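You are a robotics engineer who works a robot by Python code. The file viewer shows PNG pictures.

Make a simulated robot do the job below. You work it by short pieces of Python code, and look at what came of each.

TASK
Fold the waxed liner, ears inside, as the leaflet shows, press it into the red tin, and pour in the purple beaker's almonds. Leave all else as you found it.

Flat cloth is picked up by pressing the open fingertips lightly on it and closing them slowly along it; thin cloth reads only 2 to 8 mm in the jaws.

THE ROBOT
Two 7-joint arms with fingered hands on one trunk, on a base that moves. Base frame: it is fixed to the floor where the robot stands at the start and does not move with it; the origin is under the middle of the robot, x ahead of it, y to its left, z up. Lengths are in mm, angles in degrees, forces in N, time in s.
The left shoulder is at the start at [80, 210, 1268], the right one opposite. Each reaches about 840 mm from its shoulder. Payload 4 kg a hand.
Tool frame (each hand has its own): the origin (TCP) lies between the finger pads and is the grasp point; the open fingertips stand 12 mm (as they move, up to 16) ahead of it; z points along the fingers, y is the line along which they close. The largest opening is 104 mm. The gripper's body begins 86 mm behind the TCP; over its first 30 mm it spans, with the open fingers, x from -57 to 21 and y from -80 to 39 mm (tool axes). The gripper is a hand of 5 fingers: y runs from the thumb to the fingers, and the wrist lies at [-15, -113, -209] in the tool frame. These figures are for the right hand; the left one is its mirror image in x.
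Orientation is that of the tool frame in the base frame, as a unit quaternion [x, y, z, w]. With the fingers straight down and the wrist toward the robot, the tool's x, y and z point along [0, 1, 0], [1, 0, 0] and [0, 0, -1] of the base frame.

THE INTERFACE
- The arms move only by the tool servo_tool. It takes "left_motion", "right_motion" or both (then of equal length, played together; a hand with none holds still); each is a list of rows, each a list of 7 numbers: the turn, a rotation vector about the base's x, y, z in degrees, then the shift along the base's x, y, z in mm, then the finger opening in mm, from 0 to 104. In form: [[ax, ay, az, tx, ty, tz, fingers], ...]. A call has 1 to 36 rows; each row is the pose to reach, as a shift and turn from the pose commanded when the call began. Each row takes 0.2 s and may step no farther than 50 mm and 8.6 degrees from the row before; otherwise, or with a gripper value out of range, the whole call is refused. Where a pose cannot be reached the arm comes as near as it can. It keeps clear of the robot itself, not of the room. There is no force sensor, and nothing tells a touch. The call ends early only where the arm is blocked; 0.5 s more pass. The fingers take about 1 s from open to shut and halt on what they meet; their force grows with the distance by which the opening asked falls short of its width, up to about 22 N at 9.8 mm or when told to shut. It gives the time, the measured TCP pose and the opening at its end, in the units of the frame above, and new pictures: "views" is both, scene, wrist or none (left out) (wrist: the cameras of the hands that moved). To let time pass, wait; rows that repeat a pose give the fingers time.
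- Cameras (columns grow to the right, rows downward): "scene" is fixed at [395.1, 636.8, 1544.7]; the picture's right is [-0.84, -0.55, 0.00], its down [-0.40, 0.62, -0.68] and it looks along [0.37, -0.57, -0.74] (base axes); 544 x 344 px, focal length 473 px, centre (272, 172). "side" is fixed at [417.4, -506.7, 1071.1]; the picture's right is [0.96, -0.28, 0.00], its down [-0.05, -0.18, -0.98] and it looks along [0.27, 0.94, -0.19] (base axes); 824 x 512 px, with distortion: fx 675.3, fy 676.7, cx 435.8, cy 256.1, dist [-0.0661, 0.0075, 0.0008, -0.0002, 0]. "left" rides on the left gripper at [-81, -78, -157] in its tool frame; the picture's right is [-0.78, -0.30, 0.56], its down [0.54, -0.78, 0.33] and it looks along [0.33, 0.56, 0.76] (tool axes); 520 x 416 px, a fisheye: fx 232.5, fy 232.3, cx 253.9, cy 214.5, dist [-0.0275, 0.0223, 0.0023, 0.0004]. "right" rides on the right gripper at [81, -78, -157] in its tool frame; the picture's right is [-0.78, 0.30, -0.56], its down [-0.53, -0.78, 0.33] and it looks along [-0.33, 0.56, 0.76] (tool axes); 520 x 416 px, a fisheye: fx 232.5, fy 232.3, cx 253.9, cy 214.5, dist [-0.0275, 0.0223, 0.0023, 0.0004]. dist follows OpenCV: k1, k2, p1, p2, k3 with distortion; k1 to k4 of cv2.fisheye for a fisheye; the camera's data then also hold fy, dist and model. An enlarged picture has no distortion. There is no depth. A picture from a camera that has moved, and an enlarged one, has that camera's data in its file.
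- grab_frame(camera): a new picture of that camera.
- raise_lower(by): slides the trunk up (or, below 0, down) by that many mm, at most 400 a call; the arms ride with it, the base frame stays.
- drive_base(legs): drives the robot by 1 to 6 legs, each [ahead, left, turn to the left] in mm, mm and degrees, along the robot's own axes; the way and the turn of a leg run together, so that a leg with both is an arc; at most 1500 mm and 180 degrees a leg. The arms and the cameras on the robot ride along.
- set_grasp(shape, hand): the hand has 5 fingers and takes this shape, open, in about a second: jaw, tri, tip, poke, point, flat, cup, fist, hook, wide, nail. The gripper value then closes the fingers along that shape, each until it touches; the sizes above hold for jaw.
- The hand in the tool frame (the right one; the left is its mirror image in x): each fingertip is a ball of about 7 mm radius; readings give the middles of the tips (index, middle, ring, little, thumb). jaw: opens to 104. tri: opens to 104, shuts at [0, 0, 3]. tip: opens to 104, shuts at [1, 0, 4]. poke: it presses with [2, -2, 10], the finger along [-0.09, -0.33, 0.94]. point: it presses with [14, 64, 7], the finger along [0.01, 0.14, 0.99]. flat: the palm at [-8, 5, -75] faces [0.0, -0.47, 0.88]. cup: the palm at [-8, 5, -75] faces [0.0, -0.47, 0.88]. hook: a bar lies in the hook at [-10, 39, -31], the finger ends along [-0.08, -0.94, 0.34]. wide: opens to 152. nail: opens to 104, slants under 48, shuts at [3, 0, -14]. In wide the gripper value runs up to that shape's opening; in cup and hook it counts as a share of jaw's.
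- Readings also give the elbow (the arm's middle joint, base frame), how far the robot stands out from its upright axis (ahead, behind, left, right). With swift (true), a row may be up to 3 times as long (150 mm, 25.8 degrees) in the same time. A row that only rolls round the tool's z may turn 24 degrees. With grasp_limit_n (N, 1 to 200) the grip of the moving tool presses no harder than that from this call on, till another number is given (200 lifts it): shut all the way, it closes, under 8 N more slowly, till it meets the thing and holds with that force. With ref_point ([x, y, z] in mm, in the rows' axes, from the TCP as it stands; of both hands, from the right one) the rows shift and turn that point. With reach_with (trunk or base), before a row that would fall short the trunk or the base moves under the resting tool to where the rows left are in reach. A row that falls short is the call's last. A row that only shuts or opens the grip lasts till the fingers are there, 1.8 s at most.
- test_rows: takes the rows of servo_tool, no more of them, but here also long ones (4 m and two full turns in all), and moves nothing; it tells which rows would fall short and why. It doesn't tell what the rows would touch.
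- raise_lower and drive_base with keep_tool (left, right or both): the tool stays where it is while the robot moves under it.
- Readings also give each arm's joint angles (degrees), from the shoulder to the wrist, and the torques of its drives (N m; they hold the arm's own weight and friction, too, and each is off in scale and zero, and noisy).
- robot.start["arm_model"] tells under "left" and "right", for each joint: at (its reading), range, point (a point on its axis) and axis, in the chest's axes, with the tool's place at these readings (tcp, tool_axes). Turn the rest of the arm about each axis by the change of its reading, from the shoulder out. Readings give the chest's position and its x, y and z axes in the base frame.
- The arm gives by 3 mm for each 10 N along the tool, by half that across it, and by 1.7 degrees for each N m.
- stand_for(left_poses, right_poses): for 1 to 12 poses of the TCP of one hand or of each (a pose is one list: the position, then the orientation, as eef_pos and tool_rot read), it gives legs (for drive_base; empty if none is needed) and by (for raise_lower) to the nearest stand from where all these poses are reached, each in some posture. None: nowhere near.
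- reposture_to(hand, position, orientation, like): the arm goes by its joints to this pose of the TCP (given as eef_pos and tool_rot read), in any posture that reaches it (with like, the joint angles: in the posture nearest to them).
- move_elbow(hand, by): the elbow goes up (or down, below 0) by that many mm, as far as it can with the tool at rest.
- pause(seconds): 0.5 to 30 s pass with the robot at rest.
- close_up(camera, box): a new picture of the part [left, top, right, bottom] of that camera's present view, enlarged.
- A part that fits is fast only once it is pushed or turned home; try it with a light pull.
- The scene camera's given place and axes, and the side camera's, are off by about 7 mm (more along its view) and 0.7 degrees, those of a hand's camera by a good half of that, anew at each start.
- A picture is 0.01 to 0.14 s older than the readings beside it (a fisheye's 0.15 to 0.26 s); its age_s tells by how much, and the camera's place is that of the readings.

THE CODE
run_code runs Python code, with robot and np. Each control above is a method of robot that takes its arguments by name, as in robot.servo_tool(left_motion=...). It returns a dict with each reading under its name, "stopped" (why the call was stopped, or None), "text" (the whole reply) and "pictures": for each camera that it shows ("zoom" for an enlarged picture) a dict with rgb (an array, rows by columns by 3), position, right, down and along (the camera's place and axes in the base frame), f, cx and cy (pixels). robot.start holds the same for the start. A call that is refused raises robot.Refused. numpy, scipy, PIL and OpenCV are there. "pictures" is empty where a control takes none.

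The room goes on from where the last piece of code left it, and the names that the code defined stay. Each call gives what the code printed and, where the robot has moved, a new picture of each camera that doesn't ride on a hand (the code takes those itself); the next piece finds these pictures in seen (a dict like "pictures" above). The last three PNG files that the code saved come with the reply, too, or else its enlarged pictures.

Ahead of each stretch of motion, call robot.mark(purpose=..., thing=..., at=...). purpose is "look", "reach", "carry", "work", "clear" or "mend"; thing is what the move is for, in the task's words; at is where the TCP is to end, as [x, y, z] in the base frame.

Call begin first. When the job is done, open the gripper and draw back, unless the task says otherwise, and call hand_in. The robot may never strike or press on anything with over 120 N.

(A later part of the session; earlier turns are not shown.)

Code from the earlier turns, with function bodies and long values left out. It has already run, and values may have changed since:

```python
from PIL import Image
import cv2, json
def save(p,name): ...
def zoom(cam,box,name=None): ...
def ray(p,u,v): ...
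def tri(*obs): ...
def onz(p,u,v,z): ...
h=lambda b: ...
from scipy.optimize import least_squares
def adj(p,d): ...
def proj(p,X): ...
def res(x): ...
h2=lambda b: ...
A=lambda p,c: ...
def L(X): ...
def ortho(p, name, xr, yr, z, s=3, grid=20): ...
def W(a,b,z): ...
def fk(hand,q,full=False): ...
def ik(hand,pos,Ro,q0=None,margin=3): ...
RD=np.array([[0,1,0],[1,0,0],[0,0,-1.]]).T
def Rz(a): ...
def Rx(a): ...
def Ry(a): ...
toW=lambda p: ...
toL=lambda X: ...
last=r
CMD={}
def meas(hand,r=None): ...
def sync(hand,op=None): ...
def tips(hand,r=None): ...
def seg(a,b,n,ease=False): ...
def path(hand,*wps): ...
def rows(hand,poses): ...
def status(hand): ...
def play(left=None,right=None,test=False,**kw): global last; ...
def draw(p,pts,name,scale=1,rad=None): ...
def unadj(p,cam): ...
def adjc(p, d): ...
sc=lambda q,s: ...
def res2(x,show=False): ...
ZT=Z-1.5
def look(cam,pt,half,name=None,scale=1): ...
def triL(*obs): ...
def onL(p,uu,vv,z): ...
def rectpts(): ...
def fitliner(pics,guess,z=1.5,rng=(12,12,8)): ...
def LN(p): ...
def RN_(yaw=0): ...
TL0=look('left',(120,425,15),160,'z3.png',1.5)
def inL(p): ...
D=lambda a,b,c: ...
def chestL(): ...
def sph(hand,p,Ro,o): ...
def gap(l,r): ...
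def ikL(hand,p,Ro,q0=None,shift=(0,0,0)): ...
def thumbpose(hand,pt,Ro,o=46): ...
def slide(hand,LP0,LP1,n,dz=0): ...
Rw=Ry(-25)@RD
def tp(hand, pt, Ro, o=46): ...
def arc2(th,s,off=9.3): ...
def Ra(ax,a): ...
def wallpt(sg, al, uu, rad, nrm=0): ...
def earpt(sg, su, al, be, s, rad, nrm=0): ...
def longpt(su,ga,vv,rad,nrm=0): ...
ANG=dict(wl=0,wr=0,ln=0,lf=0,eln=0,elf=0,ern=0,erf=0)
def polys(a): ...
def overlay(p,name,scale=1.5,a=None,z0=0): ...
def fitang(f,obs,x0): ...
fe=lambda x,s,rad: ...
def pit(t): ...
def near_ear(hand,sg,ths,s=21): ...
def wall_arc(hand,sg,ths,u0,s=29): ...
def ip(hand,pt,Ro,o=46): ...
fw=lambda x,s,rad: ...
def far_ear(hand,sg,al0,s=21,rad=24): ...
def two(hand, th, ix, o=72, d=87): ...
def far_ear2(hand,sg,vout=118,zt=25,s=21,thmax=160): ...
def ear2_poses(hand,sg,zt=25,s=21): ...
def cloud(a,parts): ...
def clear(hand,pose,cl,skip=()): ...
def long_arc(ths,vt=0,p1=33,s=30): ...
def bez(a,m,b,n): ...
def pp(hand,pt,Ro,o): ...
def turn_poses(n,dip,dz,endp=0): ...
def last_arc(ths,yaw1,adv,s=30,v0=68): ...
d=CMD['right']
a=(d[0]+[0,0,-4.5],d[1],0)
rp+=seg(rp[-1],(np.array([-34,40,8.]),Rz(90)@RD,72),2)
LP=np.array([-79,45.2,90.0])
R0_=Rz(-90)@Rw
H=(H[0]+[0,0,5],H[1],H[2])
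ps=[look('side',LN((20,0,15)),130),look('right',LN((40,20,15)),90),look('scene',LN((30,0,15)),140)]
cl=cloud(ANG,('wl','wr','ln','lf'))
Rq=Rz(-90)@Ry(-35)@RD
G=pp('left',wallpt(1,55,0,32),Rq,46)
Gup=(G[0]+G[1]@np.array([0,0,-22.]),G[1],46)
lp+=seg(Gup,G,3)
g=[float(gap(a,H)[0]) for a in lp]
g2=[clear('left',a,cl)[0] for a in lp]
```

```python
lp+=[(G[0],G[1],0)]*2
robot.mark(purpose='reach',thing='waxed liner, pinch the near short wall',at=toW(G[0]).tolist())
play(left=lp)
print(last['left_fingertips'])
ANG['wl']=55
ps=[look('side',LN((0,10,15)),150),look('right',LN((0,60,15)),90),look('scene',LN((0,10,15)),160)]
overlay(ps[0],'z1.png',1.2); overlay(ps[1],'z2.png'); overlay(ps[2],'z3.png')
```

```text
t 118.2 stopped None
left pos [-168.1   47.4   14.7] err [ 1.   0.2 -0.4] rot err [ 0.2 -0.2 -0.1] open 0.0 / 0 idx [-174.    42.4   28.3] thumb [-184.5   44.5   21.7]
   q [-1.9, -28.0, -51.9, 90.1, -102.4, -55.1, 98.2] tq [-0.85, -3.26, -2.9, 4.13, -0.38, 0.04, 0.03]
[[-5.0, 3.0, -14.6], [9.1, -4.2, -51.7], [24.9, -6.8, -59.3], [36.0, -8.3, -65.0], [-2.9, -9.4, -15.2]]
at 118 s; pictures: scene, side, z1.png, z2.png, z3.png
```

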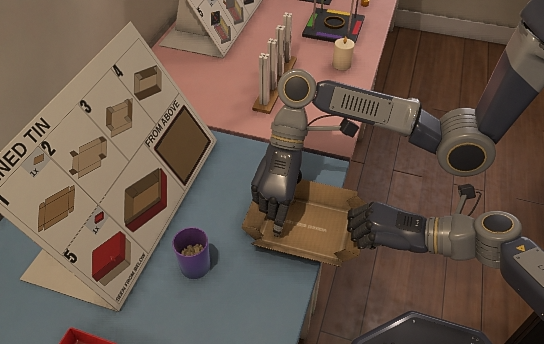

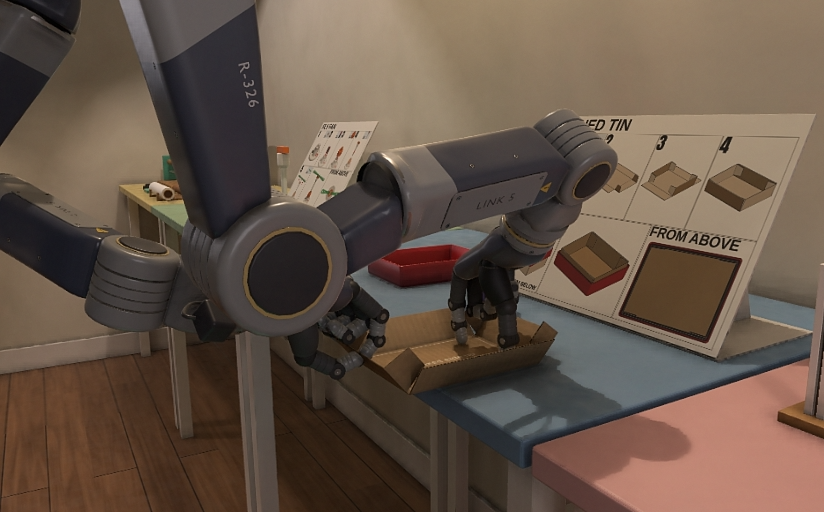

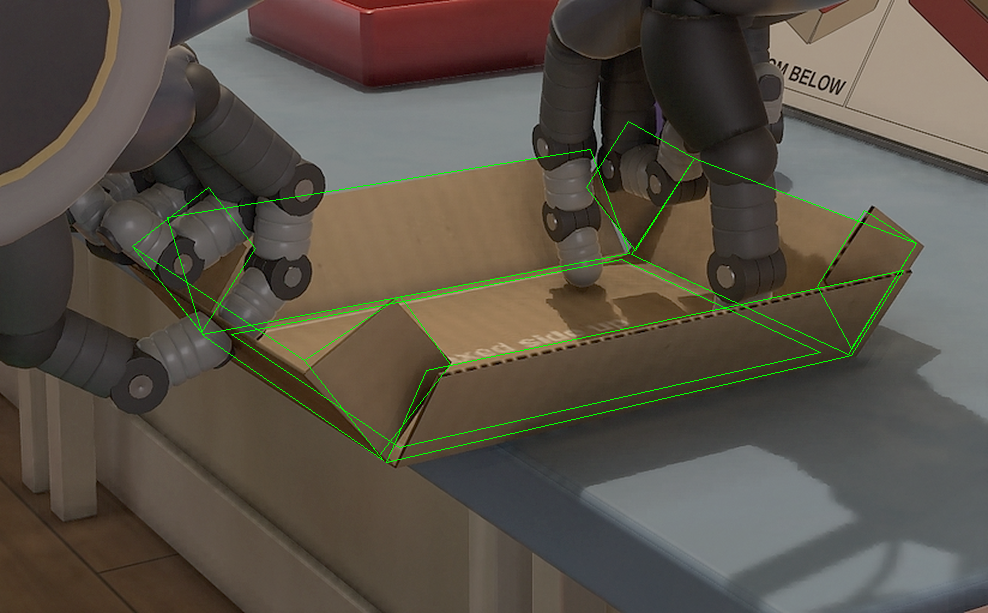

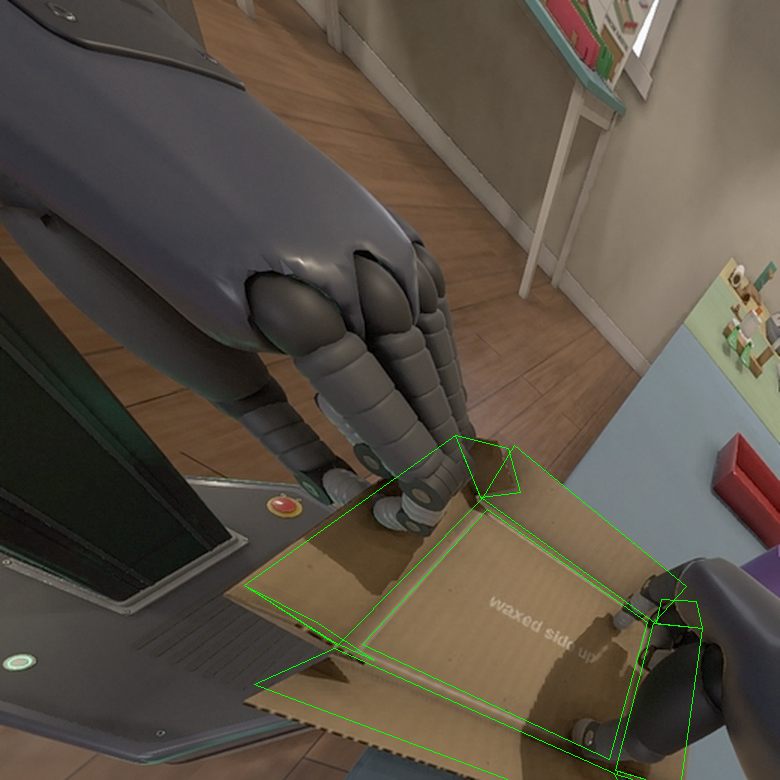

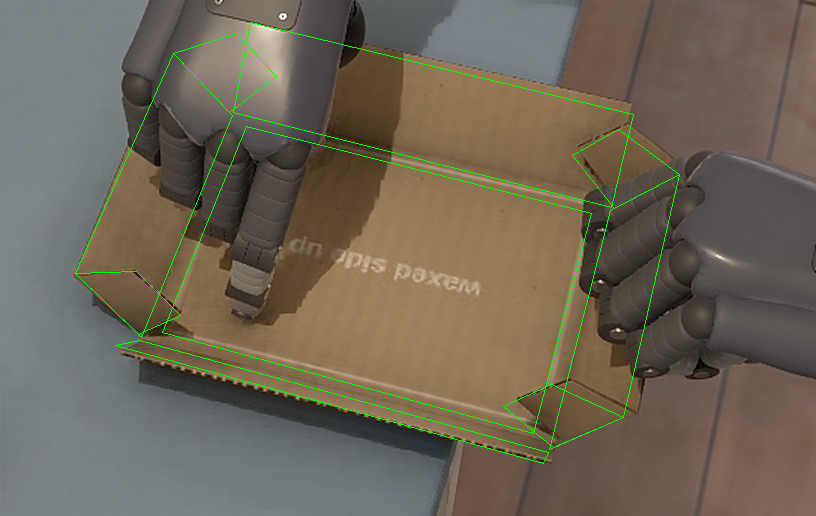

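```python
Ts=look('side',(123,428,17),125,'z1.png',1.4)
ortho(TL0,'z2.png',(10,240),(330,530),ZT+34,s=4.5)
Tsc=A(zoom('scene',[45,290,135,344]),'scene'); ortho(Tsc,'z3.png',(120,240),(330,420),ZT+34,s=6)
```

```text
at 118 s; pictures: z1.png, z2.png, z3.png
```

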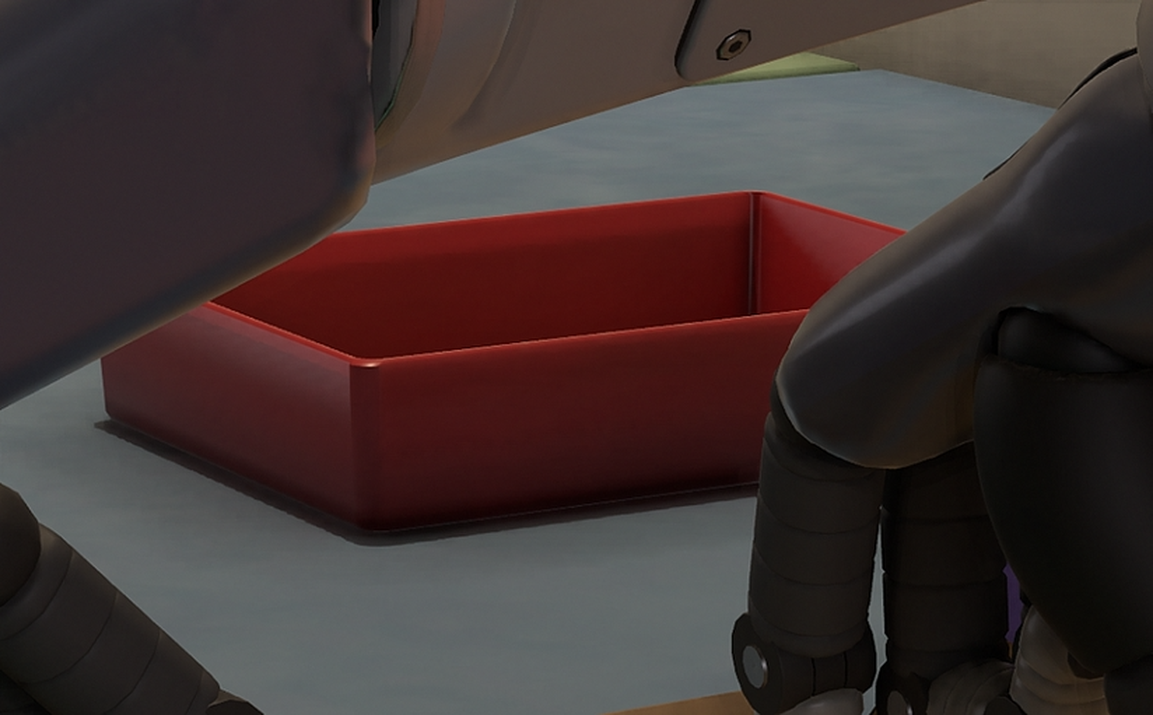

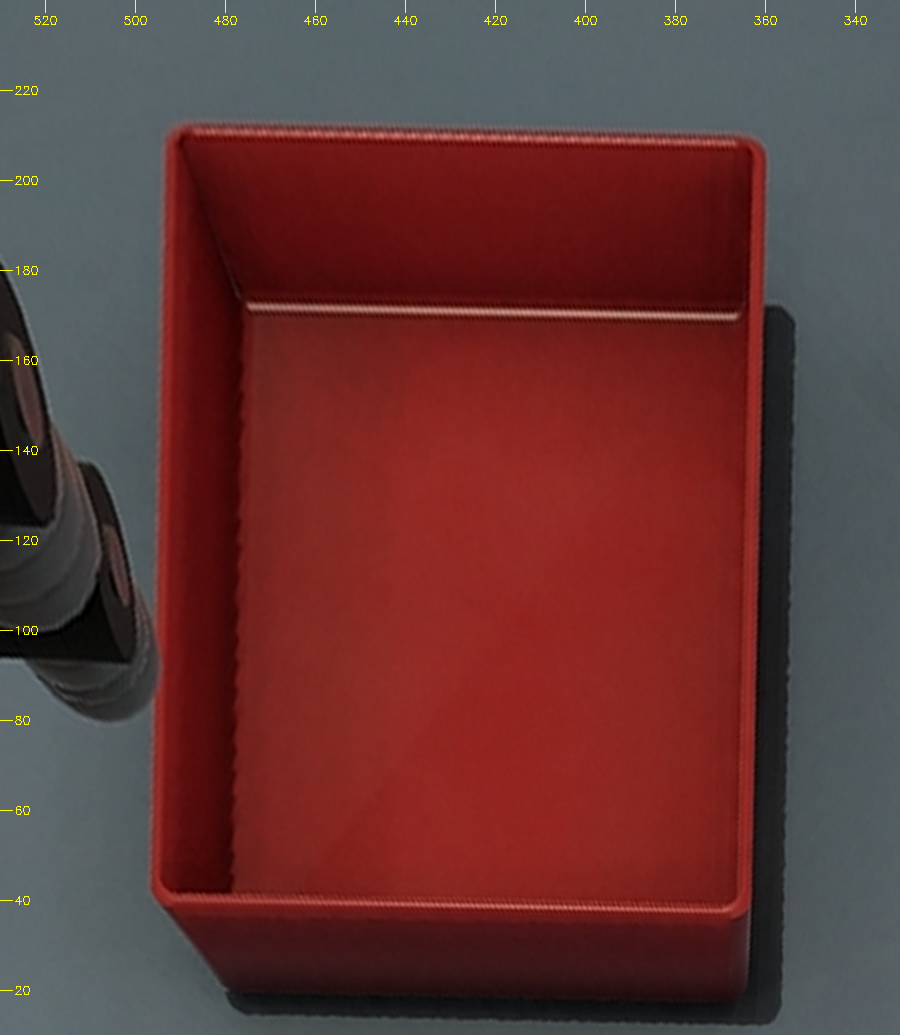

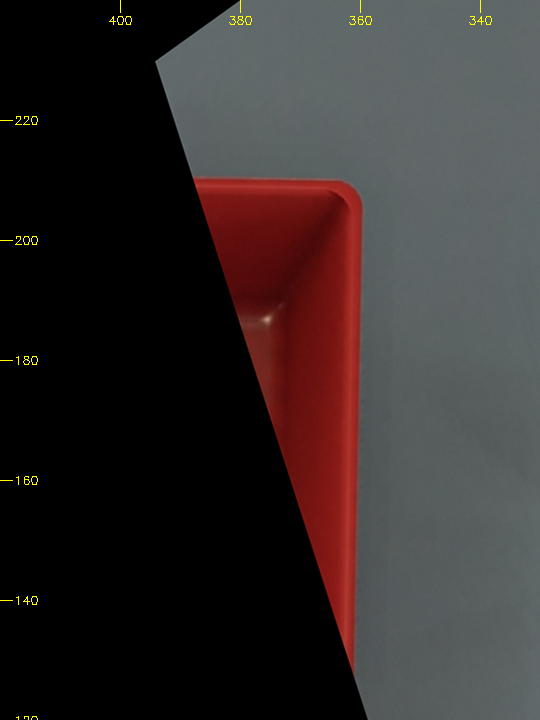

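```python
TIN=np.array([124.3,428.3,-1.2])
c=CMD['left']; d=CMD['right']
hinge0=LN((0,80,0.75)); HREL=(c[0]-hinge0,c[1])
def carry(hinge,dp,yaw=0,o=0):
    Rh=Rz(yaw)@Ry(-dp); return (np.array(hinge,float)+Rh@HREL[0],Rh@HREL[1],o)
rp=path('right',(d[0]+[0,0,18],d[1],72,2),(d[0]+[0,-5,75],d[1],72,2),((-110,-110,230),Rz(20)@RD,72,11,True))
lp=[c]*5
lp+=seg(c,carry(hinge0+[4,0,22],8),3); lp+=seg(lp[-1],carry(hinge0+[8,110,65],17),7,True)
g=[float(gap(a,b)[0]) for a,b in zip(lp,rp)]; print(min(g))
t=play(left=lp,right=rp,test=True)
assert 'every row' in t['text']
robot.mark(purpose='carry',thing='waxed liner to the red tin',at=toW(carry((44,430,34),15)[0]).tolist())
play(left=lp,right=rp)
ctr=hinge0+[88,110,50]
ps=[look('side',ctr,170,'z1.png',1.2),look('scene',ctr,170,'z2.png',1.5),look('left',ctr,110,'z3.png',1.5)]
```

```text
80.3
every row is in reach
left fingertips at the last pose, as now bent (base frame): [[499.0, 241.0, 906.0], [461.0, 246.0, 925.0], [449.0, 259.0, 928.0], [441.0, 268.0, 931.0], [489.0, 241.0, 898.0]]
right fingertips at the last pose, as now bent (base frame): [[662.0, 29.0, 1045.0], [632.0, -5.0, 1098.0], [638.0, -20.0, 1105.0], [644.0, -30.0, 1112.0], [595.0, -19.0, 1046.0]]
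t 122.6 stopped None
left pos [-163.1  156.8   77.8] err [ 1.7 -0.4  1.3] rot err [0.  0.1 0.2] open 0.0 / 0.0 idx [-170.9  151.8   88.2] thumb [-180.9  153.9   79.8]
   q [-26.5, -40.5, -22.1, 101.0, -124.2, -55.8, 121.8] tq [0.16, -2.11, -1.49, 5.63, -0.93, -0.63, 0.02]
right pos [-111.2 -109.7  230.7] err [-1.2  0.3  0.7] rot err [-0.1  0.1 -0.1] open 72.7 / 72.0 idx [-71.1 -94.5 226.4] thumb [-152.5 -125.   227.4]
   q [39.0, 22.6, -34.6, 136.2, 29.3, -115.3, -0.9] tq [-0.12, 5.75, 1.45, 2.61, 0.02, 0.78, -0.06]
at 123 s; pictures: scene, side, z1.png, z2.png, z3.png
```

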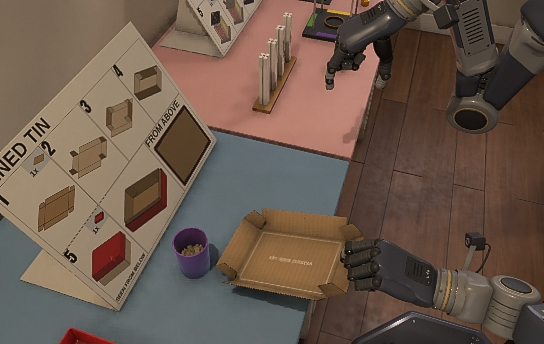

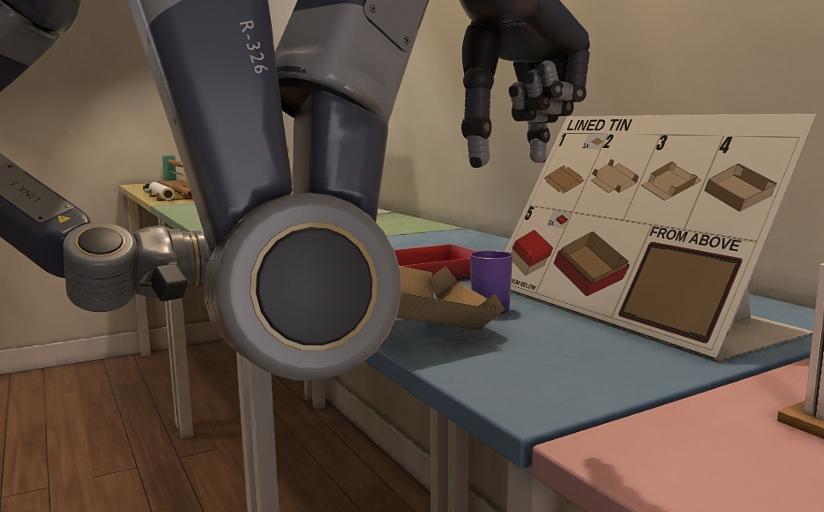

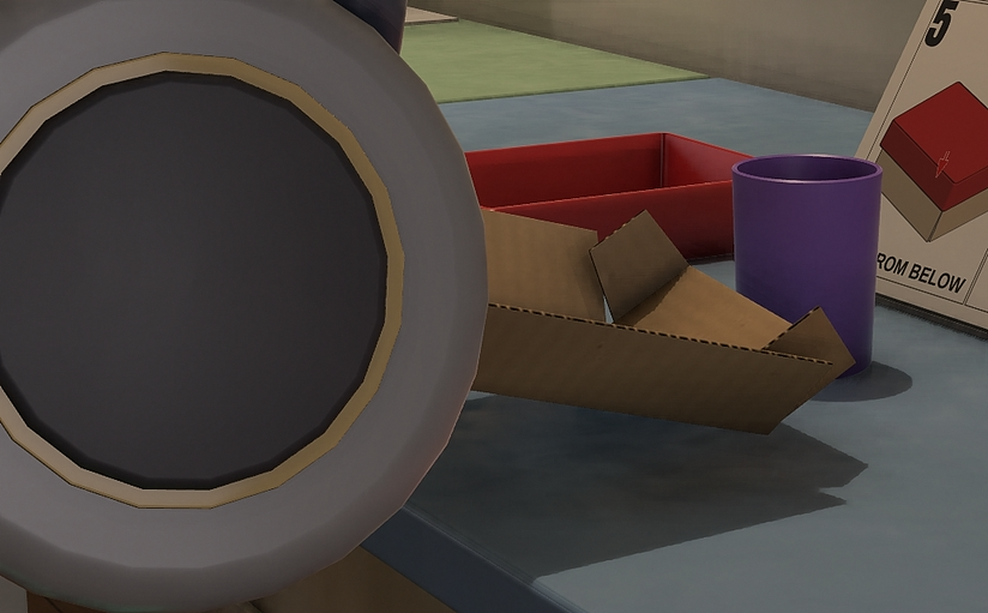

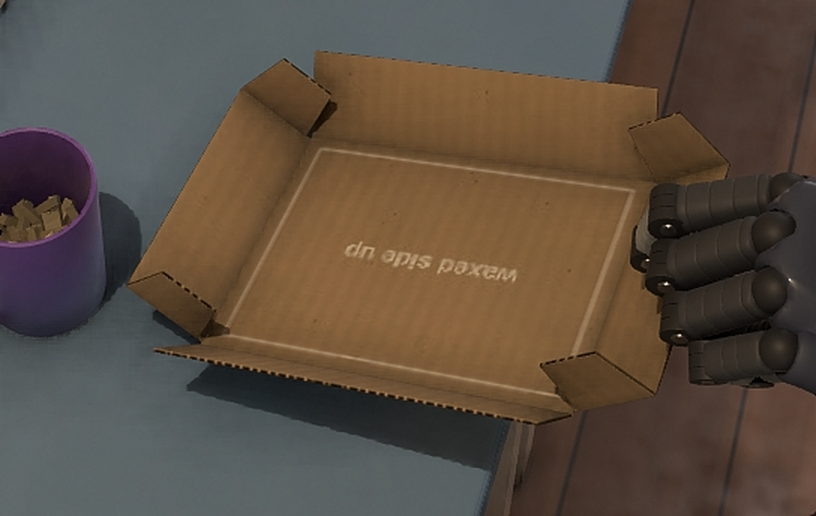

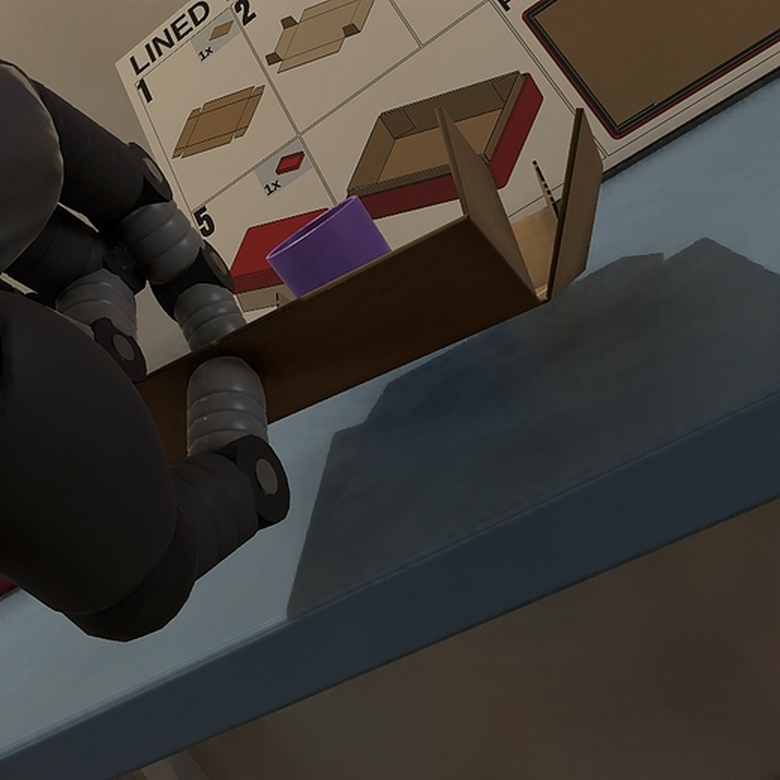

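```python
def poseM(x): return Rz(x[5])@Ry(x[4])@Rx(x[3])@Rz(90)
def fit6(obs,x0):
    def r_(x): return np.concatenate([proj(p,toW(x[:3]+poseM(x)@np.array(q,float)))[0]-np.array(sc(px,s_)) for p,s_,px,q in obs])
    s=least_squares(r_,x0); print('centre',s.x[:3],'roll,pitch,yaw',s.x[3:],'rms',np.round(np.sqrt(np.mean(s.fun**2)),2)); return s.x
obs=[(ps[1],1.5,(321,149),(-53.8,-72.8,1.5)),(ps[1],1.5,(634,190),(-53.8,72.8,1.5)),(ps[1],1.5,(228,335),(53.8,-72.8,1.5)),
     (ps[1],1.5,(316,51),longpt(-1,54,-80,40)),(ps[1],1.5,(657,89),longpt(-1,54,80,40)),(ps[1],1.5,(153,350),longpt(1,50,-80,40)),(ps[1],1.5,(537,424),longpt(1,50,80,40)),
     (ps[0],1.2,(832,363),longpt(-1,54,-80,40)),(ps[0],1.2,(768,434),(-60,-80,0)),(ps[2],1.5,(541,301),(-60,80,0))]
X6=fit6(obs,np.array([-75,155,35,0,20,0.]))
for q in((-60,80,0),(60,80,0),(-60,-80,0),(60,-80,0)): print(q,X6[:3]+poseM(X6)@np.array(q))
print('pinch',tips('left')[[0,4]].mean(0))
```

```text
centre [-78.6 148.5  38.8] roll,pitch,yaw [ 4.2 15.9 -2.8] rms 1.17
(-60, 80, 0) [-159.6   92.6   56.5]
(60, 80, 0) [-151.3  212.    64.9]
(-60, -80, 0) [-5.8 85.  12.8]
(60, -80, 0) [  2.4 204.5  21.2]
pinch [-175.9  152.8   84. ]
at 123 s; pictures: none, as the robot has not moved
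```

```python
M=poseM(X6); hn=X6[:3]+M@np.array([0,80,0]); c=CMD['left']
Mt=poseM([0,0,0,0,15.9,TIN[2]]); Rc=Mt@M.T
def tinpt(a,b,z): return np.r_[TIN[:2],z]+Rz(TIN[2])@np.array([a,b,0.])
far_t=tinpt(76,0,46); hn_t=far_t+Mt@np.array([0,160,0]); print(hn,hn_t)
HOV=(hn_t+Rc@(c[0]-hn),Rc@c[1],0)
lp=bez(c,(c[0][0],HOV[0][1]+10,HOV[0][2]+12),HOV,15)
t=play(left=lp,test=True); assert 'every row' in t['text']
play(left=lp)
ps=[look('side',(130,428,50),140,'z1.png',1.4),look('left',(90,428,50),100,'z2.png',1.8)]
Tsc2=A(zoom('scene',[30,260,200,344]),'scene'); Image.fromarray(Tsc2['rgb']).resize((1088,688),Image.LANCZOS).save('z3.png')
```

```text
[-155.4  152.3   60.7] [ 46.4 429.9  89.8]
every row is in reach
left fingertips at the last pose, as now bent (base frame): [[621.0, 563.0, 935.0], [579.0, 566.0, 959.0], [568.0, 579.0, 960.0], [559.0, 589.0, 961.0], [611.0, 561.0, 928.0]]
t 126.2 stopped None
left pos [ 36.3 435.3 106.8] err [-0.5 -0.2  1.5] rot err [ 0.1  0.  -0.1] open 0.0 / 0.0 idx [ 28.1 430.7 117.2] thumb [ 18.2 433.  110.2]
   q [-73.8, -49.1, 54.8, 91.3, -107.5, -26.7, 157.3] tq [-0.11, -6.17, 3.99, 4.23, -0.19, -1.11, -0.01]
at 126 s; pictures: scene, side, z1.png, z2.png, z3.png
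```

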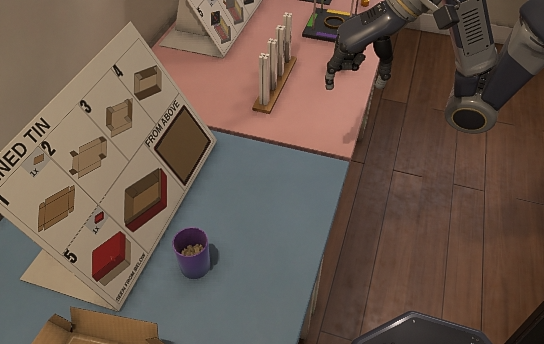

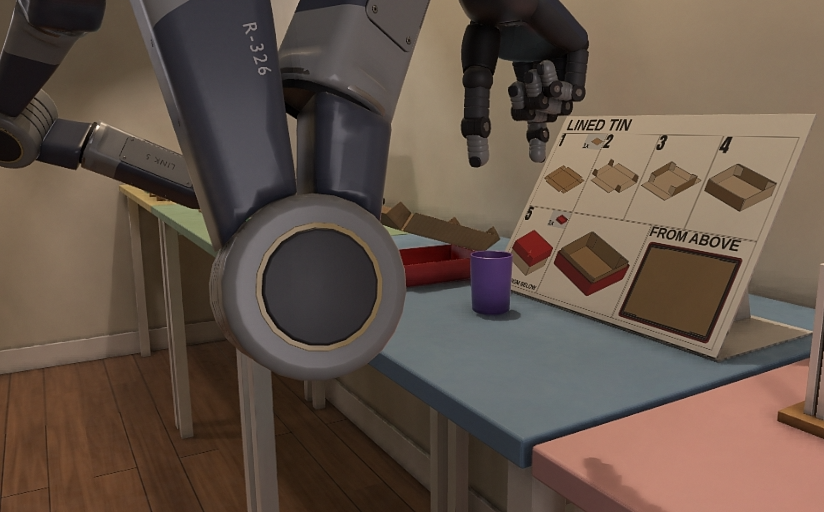

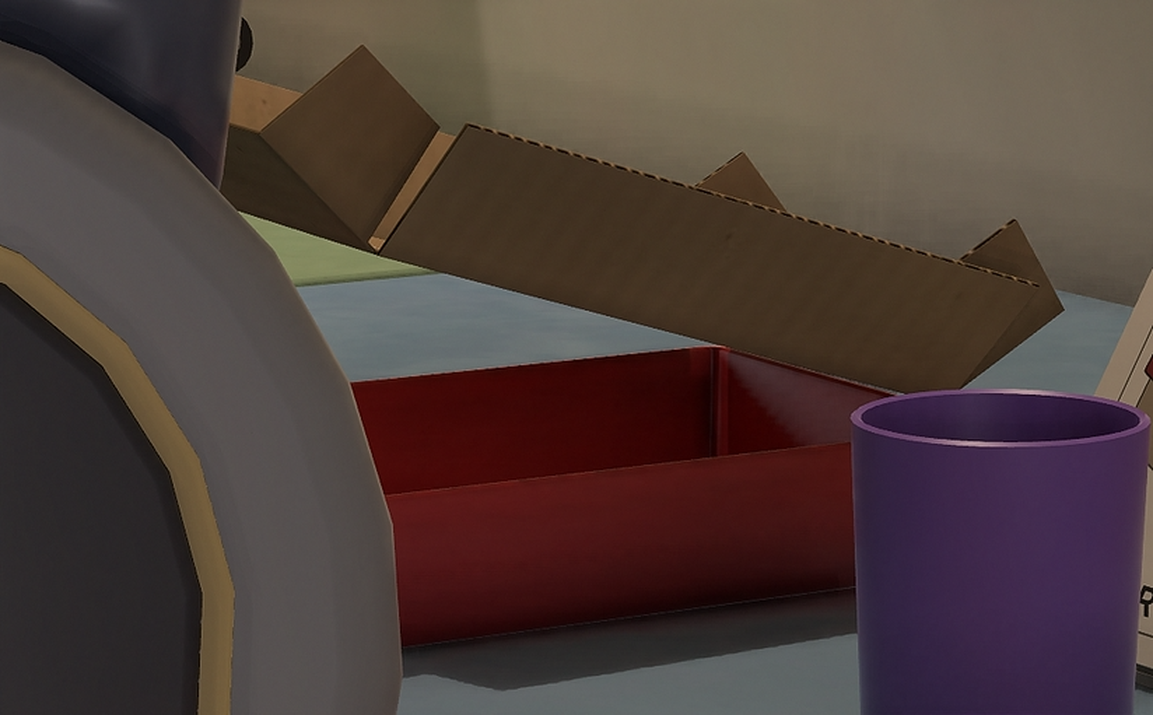

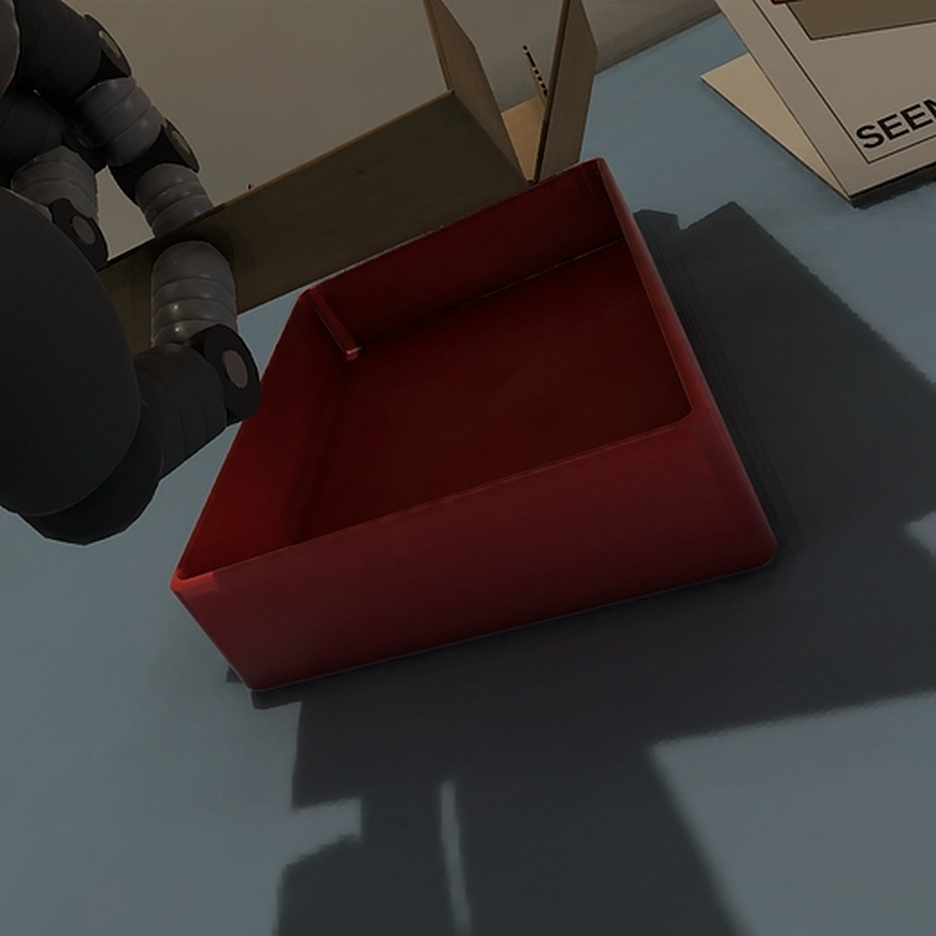

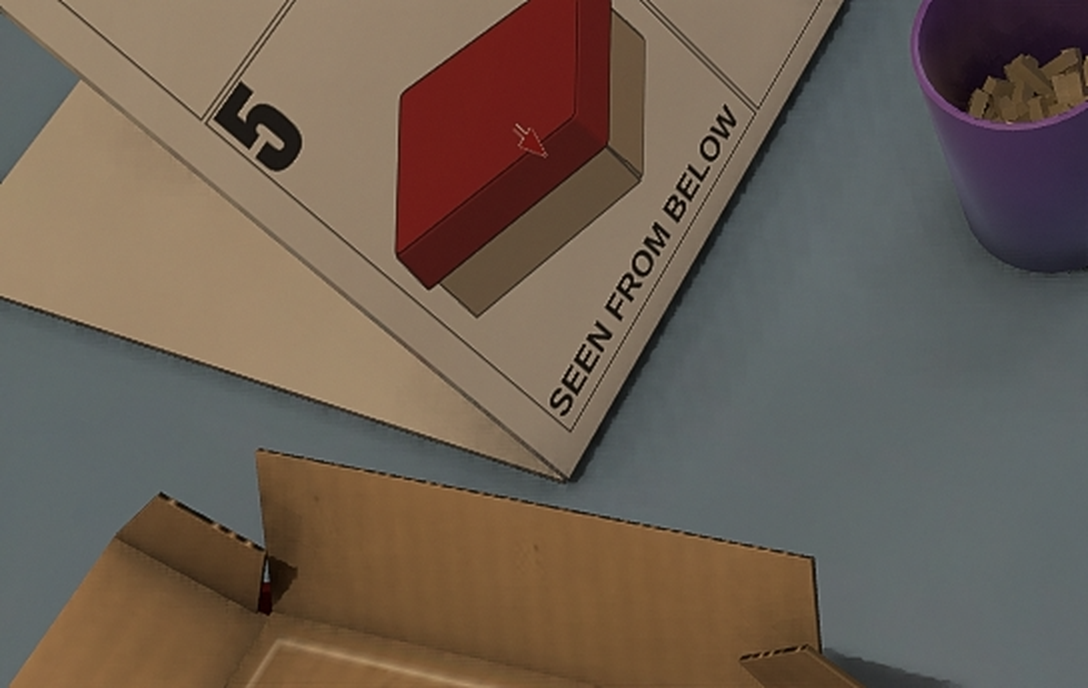

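```python
obs=[(Tsc2,2,(279,641),(-53.8,-72.8,1.5)),(Tsc2,2,(258,451),longpt(-1,54,-80,40)),(Tsc2,2,(814,557),longpt(-1,54,80,40)),(Tsc2,2,(266,612),(-59.5,-81,1.5)),
     (ps[0],1.4,(466,125),longpt(-1,54,80,40)),(ps[0],1.4,(1038,285),longpt(-1,54,-80,40)),(ps[0],1.4,(379,253),(-60,80,0)),(ps[1],1.8,(531,182),(-60,80,0)),
     (ps[0],1.4,(1063,309),wallpt(-1,50,-58,40)),(Tsc2,2,(119,537),wallpt(-1,50,-58,40)),(ps[0],1.4,(743,152),earpt(-1,1,50,85,30,35.7))]
X6=fit6(obs,np.array([123,428,68,0,16,-1.]))
toT=lambda p:np.r_[(Rz(-TIN[2])@(np.array(p)-np.r_[TIN[:2],0]))]
for q in((-60,80,0),(60,80,0),(-60,-80,0),(60,-80,0)): print(q,toT(X6[:3]+poseM(X6)@np.array(q)))
def tinover(p,name,scale):
    im=np.array(Image.fromarray(p['rgb']).resize((int(p['rgb'].shape[1]*scale),int(p['rgb'].shape[0]*scale)),Image.LANCZOS)); im=(255*(im/255.)**0.6).astype(np.uint8)
    for a_,b_,z_ in((86.7,66.5,34),(84.5,64.3,34),(85,64.8,0)):
        c_=(proj(p,np.array([toW(tinpt(a_*i,b_*j,z_)) for i,j in((1,1),(1,-1),(-1,-1),(-1,1))]))+.5)*scale-.5
        cv2.polylines(im,[np.round(c_).astype(np.int32)],True,(0,255,0),1)
    Image.fromarray(im).save(name)
tinover(ps[1],'z1.png',1.8); tinover(ps[0],'z2.png',1.4)
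```

```text
centre [122.2 428.9  66.2] roll,pitch,yaw [ 1.2 17.9 -1. ] rms 1.68
(-60, 80, 0) [-78.4 -59.7  89.7]
(60, 80, 0) [-78.1  60.3  92.1]
(-60, -80, 0) [ 73.8 -59.1  40.4]
(60, -80, 0) [74.2 60.8 42.8]
at 126 s; pictures: z1.png, z2.png
```

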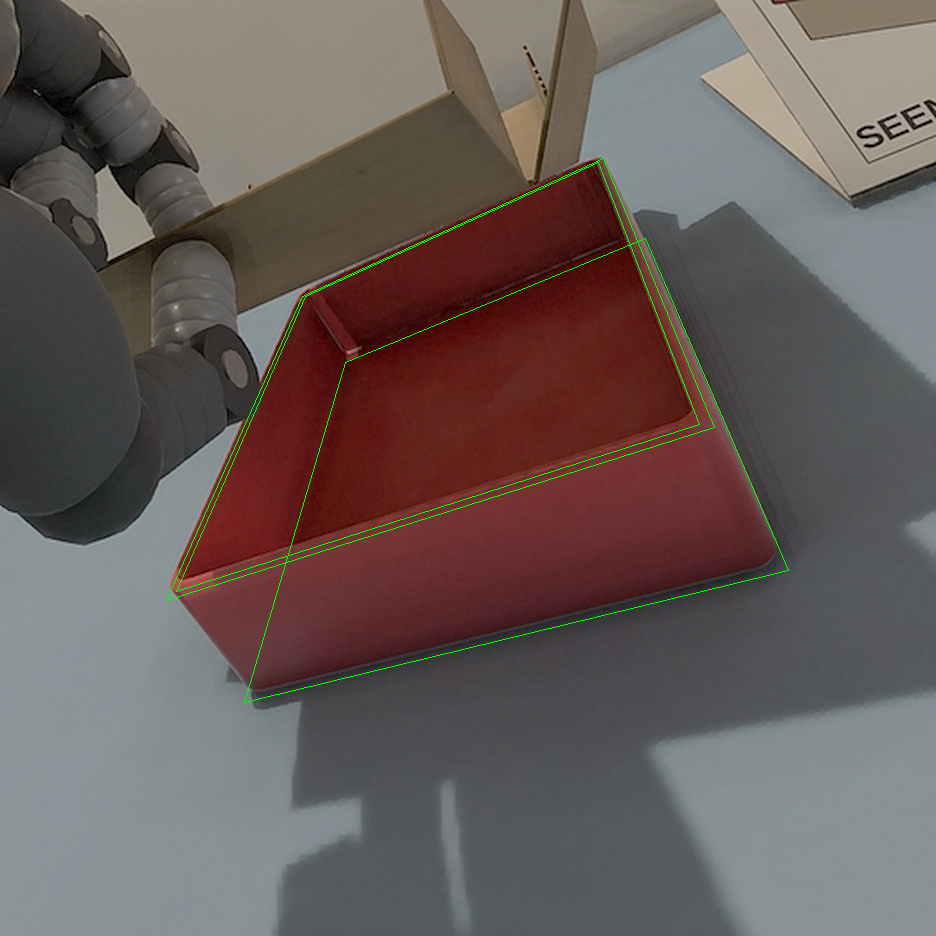

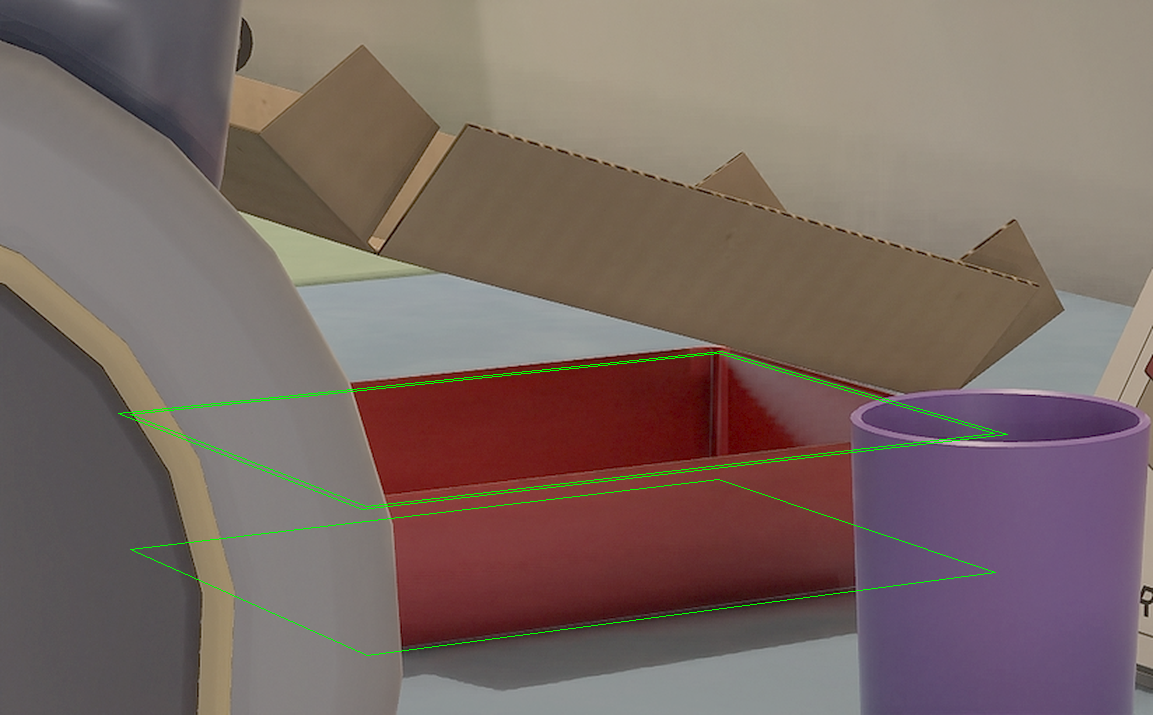

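```python
TIN=np.array([123.3,428.3,-1.2])
M=poseM(X6); hn=X6[:3]+M@np.array([0,80,0]); c=CMD['left']
PT=np.array([-4,-3.2,-15.])
pm,Rm,_=meas('left'); pin=pm+Rm@PT
rel=Rz(-TIN[2])@(pin-hn); print('pinch from hinge',rel,np.linalg.norm(rel[[0,2]]),np.degrees(np.arctan2(rel[2],-rel[0])))
rad=np.linalg.norm(rel[[0,2]]); a0=np.degrees(np.arctan2(rel[2],-rel[0]))
err=pm-c[0]
lp=seg(c,(c[0]+Rz(TIN[2])@np.array([3.5,0,-9]),c[1],0),3)
n=9
for i in range(1,n+1):
    t=i/n; t=0.5*t+0.5*(3*t*t-2*t**3); tilt=np.radians(17.9*(1-t))
    fh=np.array([78.5+1.5*t,0,32.3]); nh=fh+160*np.array([-np.cos(tilt),0,np.sin(tilt)])
    a=np.radians(a0+(50-a0)*t); pt=nh+np.array([-rad*np.cos(a),rel[1],rad*np.sin(a)])
    Ro=Rz(TIN[2])@Ry(12*t)@Rz(-TIN[2])@c[1]
    lp.append((tinpt(*pt)-Ro@PT-err*[1,1,0.5],Ro,0))
t=play(left=lp,test=True); assert 'every row' in t['text']
play(left=lp)
ps=[look('side',(130,428,40),140,'z1.png',1.4),look('left',(70,410,40),80,'z2.png',1.8)]
Tsc2=A(zoom('scene',[30,290,150,344]),'scene'); Image.fromarray(Tsc2['rgb']).resize((1088,688),Image.LANCZOS).save('z3.png')
```

```text
pinch from hinge [-23.3   0.4  23. ] 32.737815373671566 44.54586797475004
every row is in reach
left fingertips at the last pose, as now bent (base frame): [[621.0, 564.0, 878.0], [585.0, 567.0, 910.0], [574.0, 581.0, 913.0], [566.0, 591.0, 915.0], [610.0, 562.0, 873.0]]
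t 129.1 stopped None
left pos [ 34.8 433.5  48.2] err [ 0.2 -1.7  1.2] rot err [-0.1 -0.2 -0.3] open 0.0 / 0 idx [ 28.8 429.9  61.2] thumb [ 19.4 429.8  54.4]
   q [-72.2, -42.3, 59.3, 87.5, -102.3, -11.7, 146.5] tq [-0.08, -5.73, 2.27, 3.88, -0.09, -0.39, -0.01]
at 129 s; pictures: scene, side, z1.png, z2.png, z3.png
```

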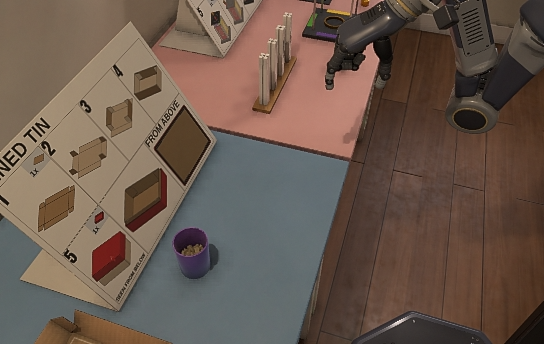

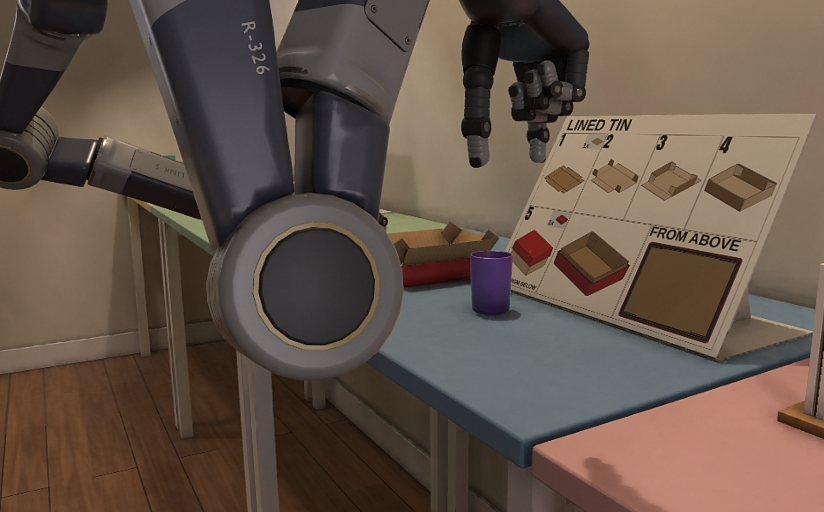

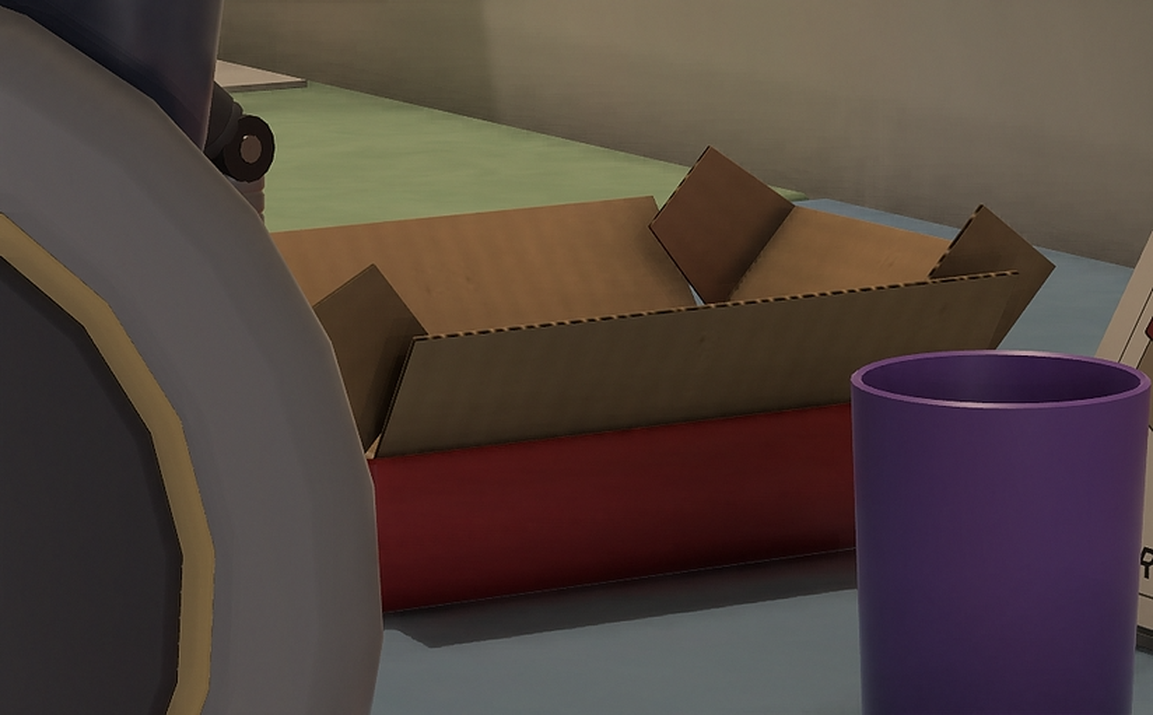

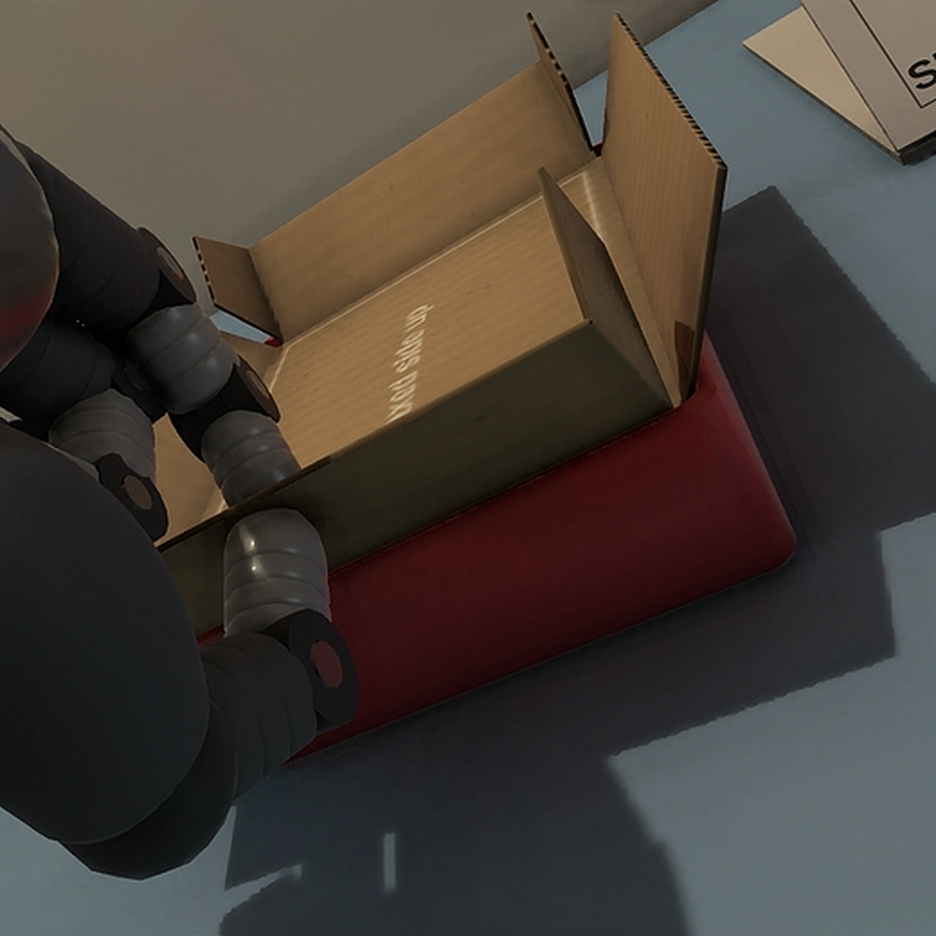

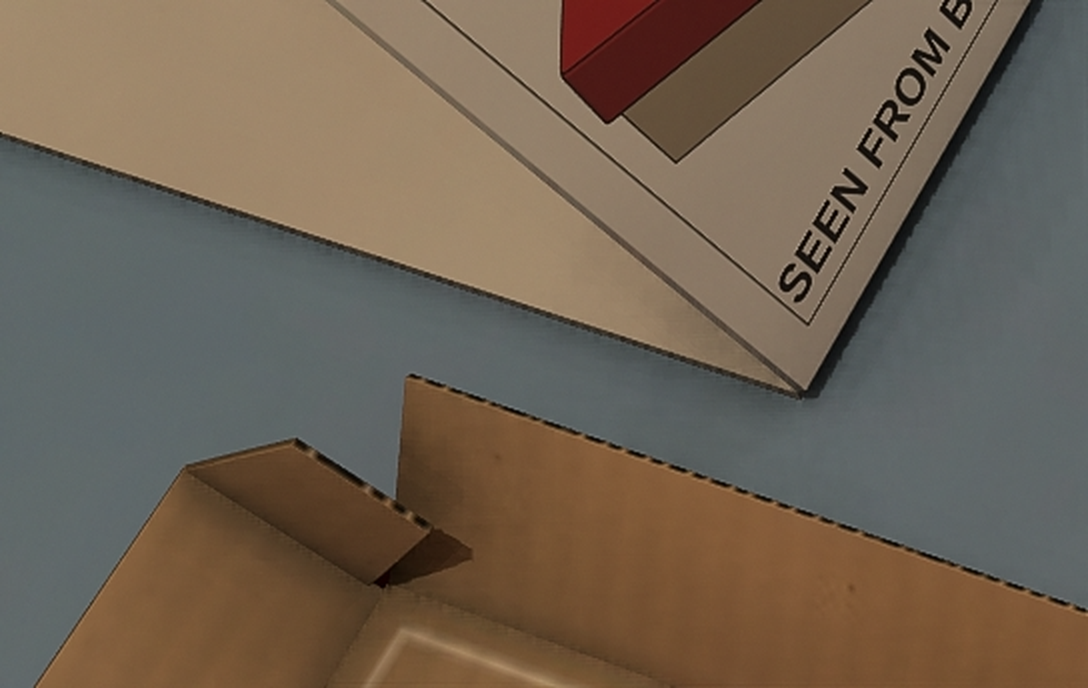

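```python
c=CMD['left']
a=(c[0],c[1],26); b=(c[0]+c[1]@np.array([0,0,-20.]),c[1],26)
RT=Rz(TIN[2])@RD
PH=(tinpt(0,-4,110),RT,90)
lp=[a]+seg(a,b,2)+bez(b,tinpt(-95,0,135),PH,9)
LP=np.array([TIN[0],TIN[1],TIN[2]+90]); cl=cloud(ANG,('wl','wr','ln','lf'))+[0,0,32]
print([clear('left',q,cl)[0] for q in lp[2:]])
t=play(left=lp,test=True); assert 'every row' in t['text']
robot.mark(purpose='reach',thing='waxed liner, over its base to press it into the red tin',at=toW(PH[0]).tolist())
play(left=lp)
last=robot.set_grasp(shape='jaw',hand='left'); CMD['left']=(PH[0],PH[1],104); print(last['left_fingertips'])
ps=[look('side',(130,428,40),140,'z1.png',1.2),look('left',(123,428,35),110)]
overlay(ps[1],'z2.png',1.8,z0=32); tinover(ps[1],'z3.png',1.8)
```

```text
[21.4, 20.5, 21.2, 26.8, 34.8, 24.5, 31.8, 39.9, 48.5, 55.9]
left hand would fall short: row 9, 10, 11, 12 (row 9: joint 1, 7 at its end (1 is at the shoulder); short by 6.0 mm and 2.0 degrees; another posture of the arm reaches the last pose; with reach_with the robot looks for a place from which the rows are in reach)
left fingertips at the last pose, as now bent (base frame): [[718.0, 578.0, 943.0], [710.0, 590.0, 988.0], [704.0, 605.0, 995.0], [699.0, 616.0, 1000.0], [706.0, 576.0, 944.0]]
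Traceback (most recent call last):
  File "code69", line 9, in <module>
    t=play(left=lp,test=True); assert 'every row' in t['text']
                                      ^^^^^^^^^^^^^^^^^^^^^^^^
AssertionError
at 129 s; pictures: scene, side
```

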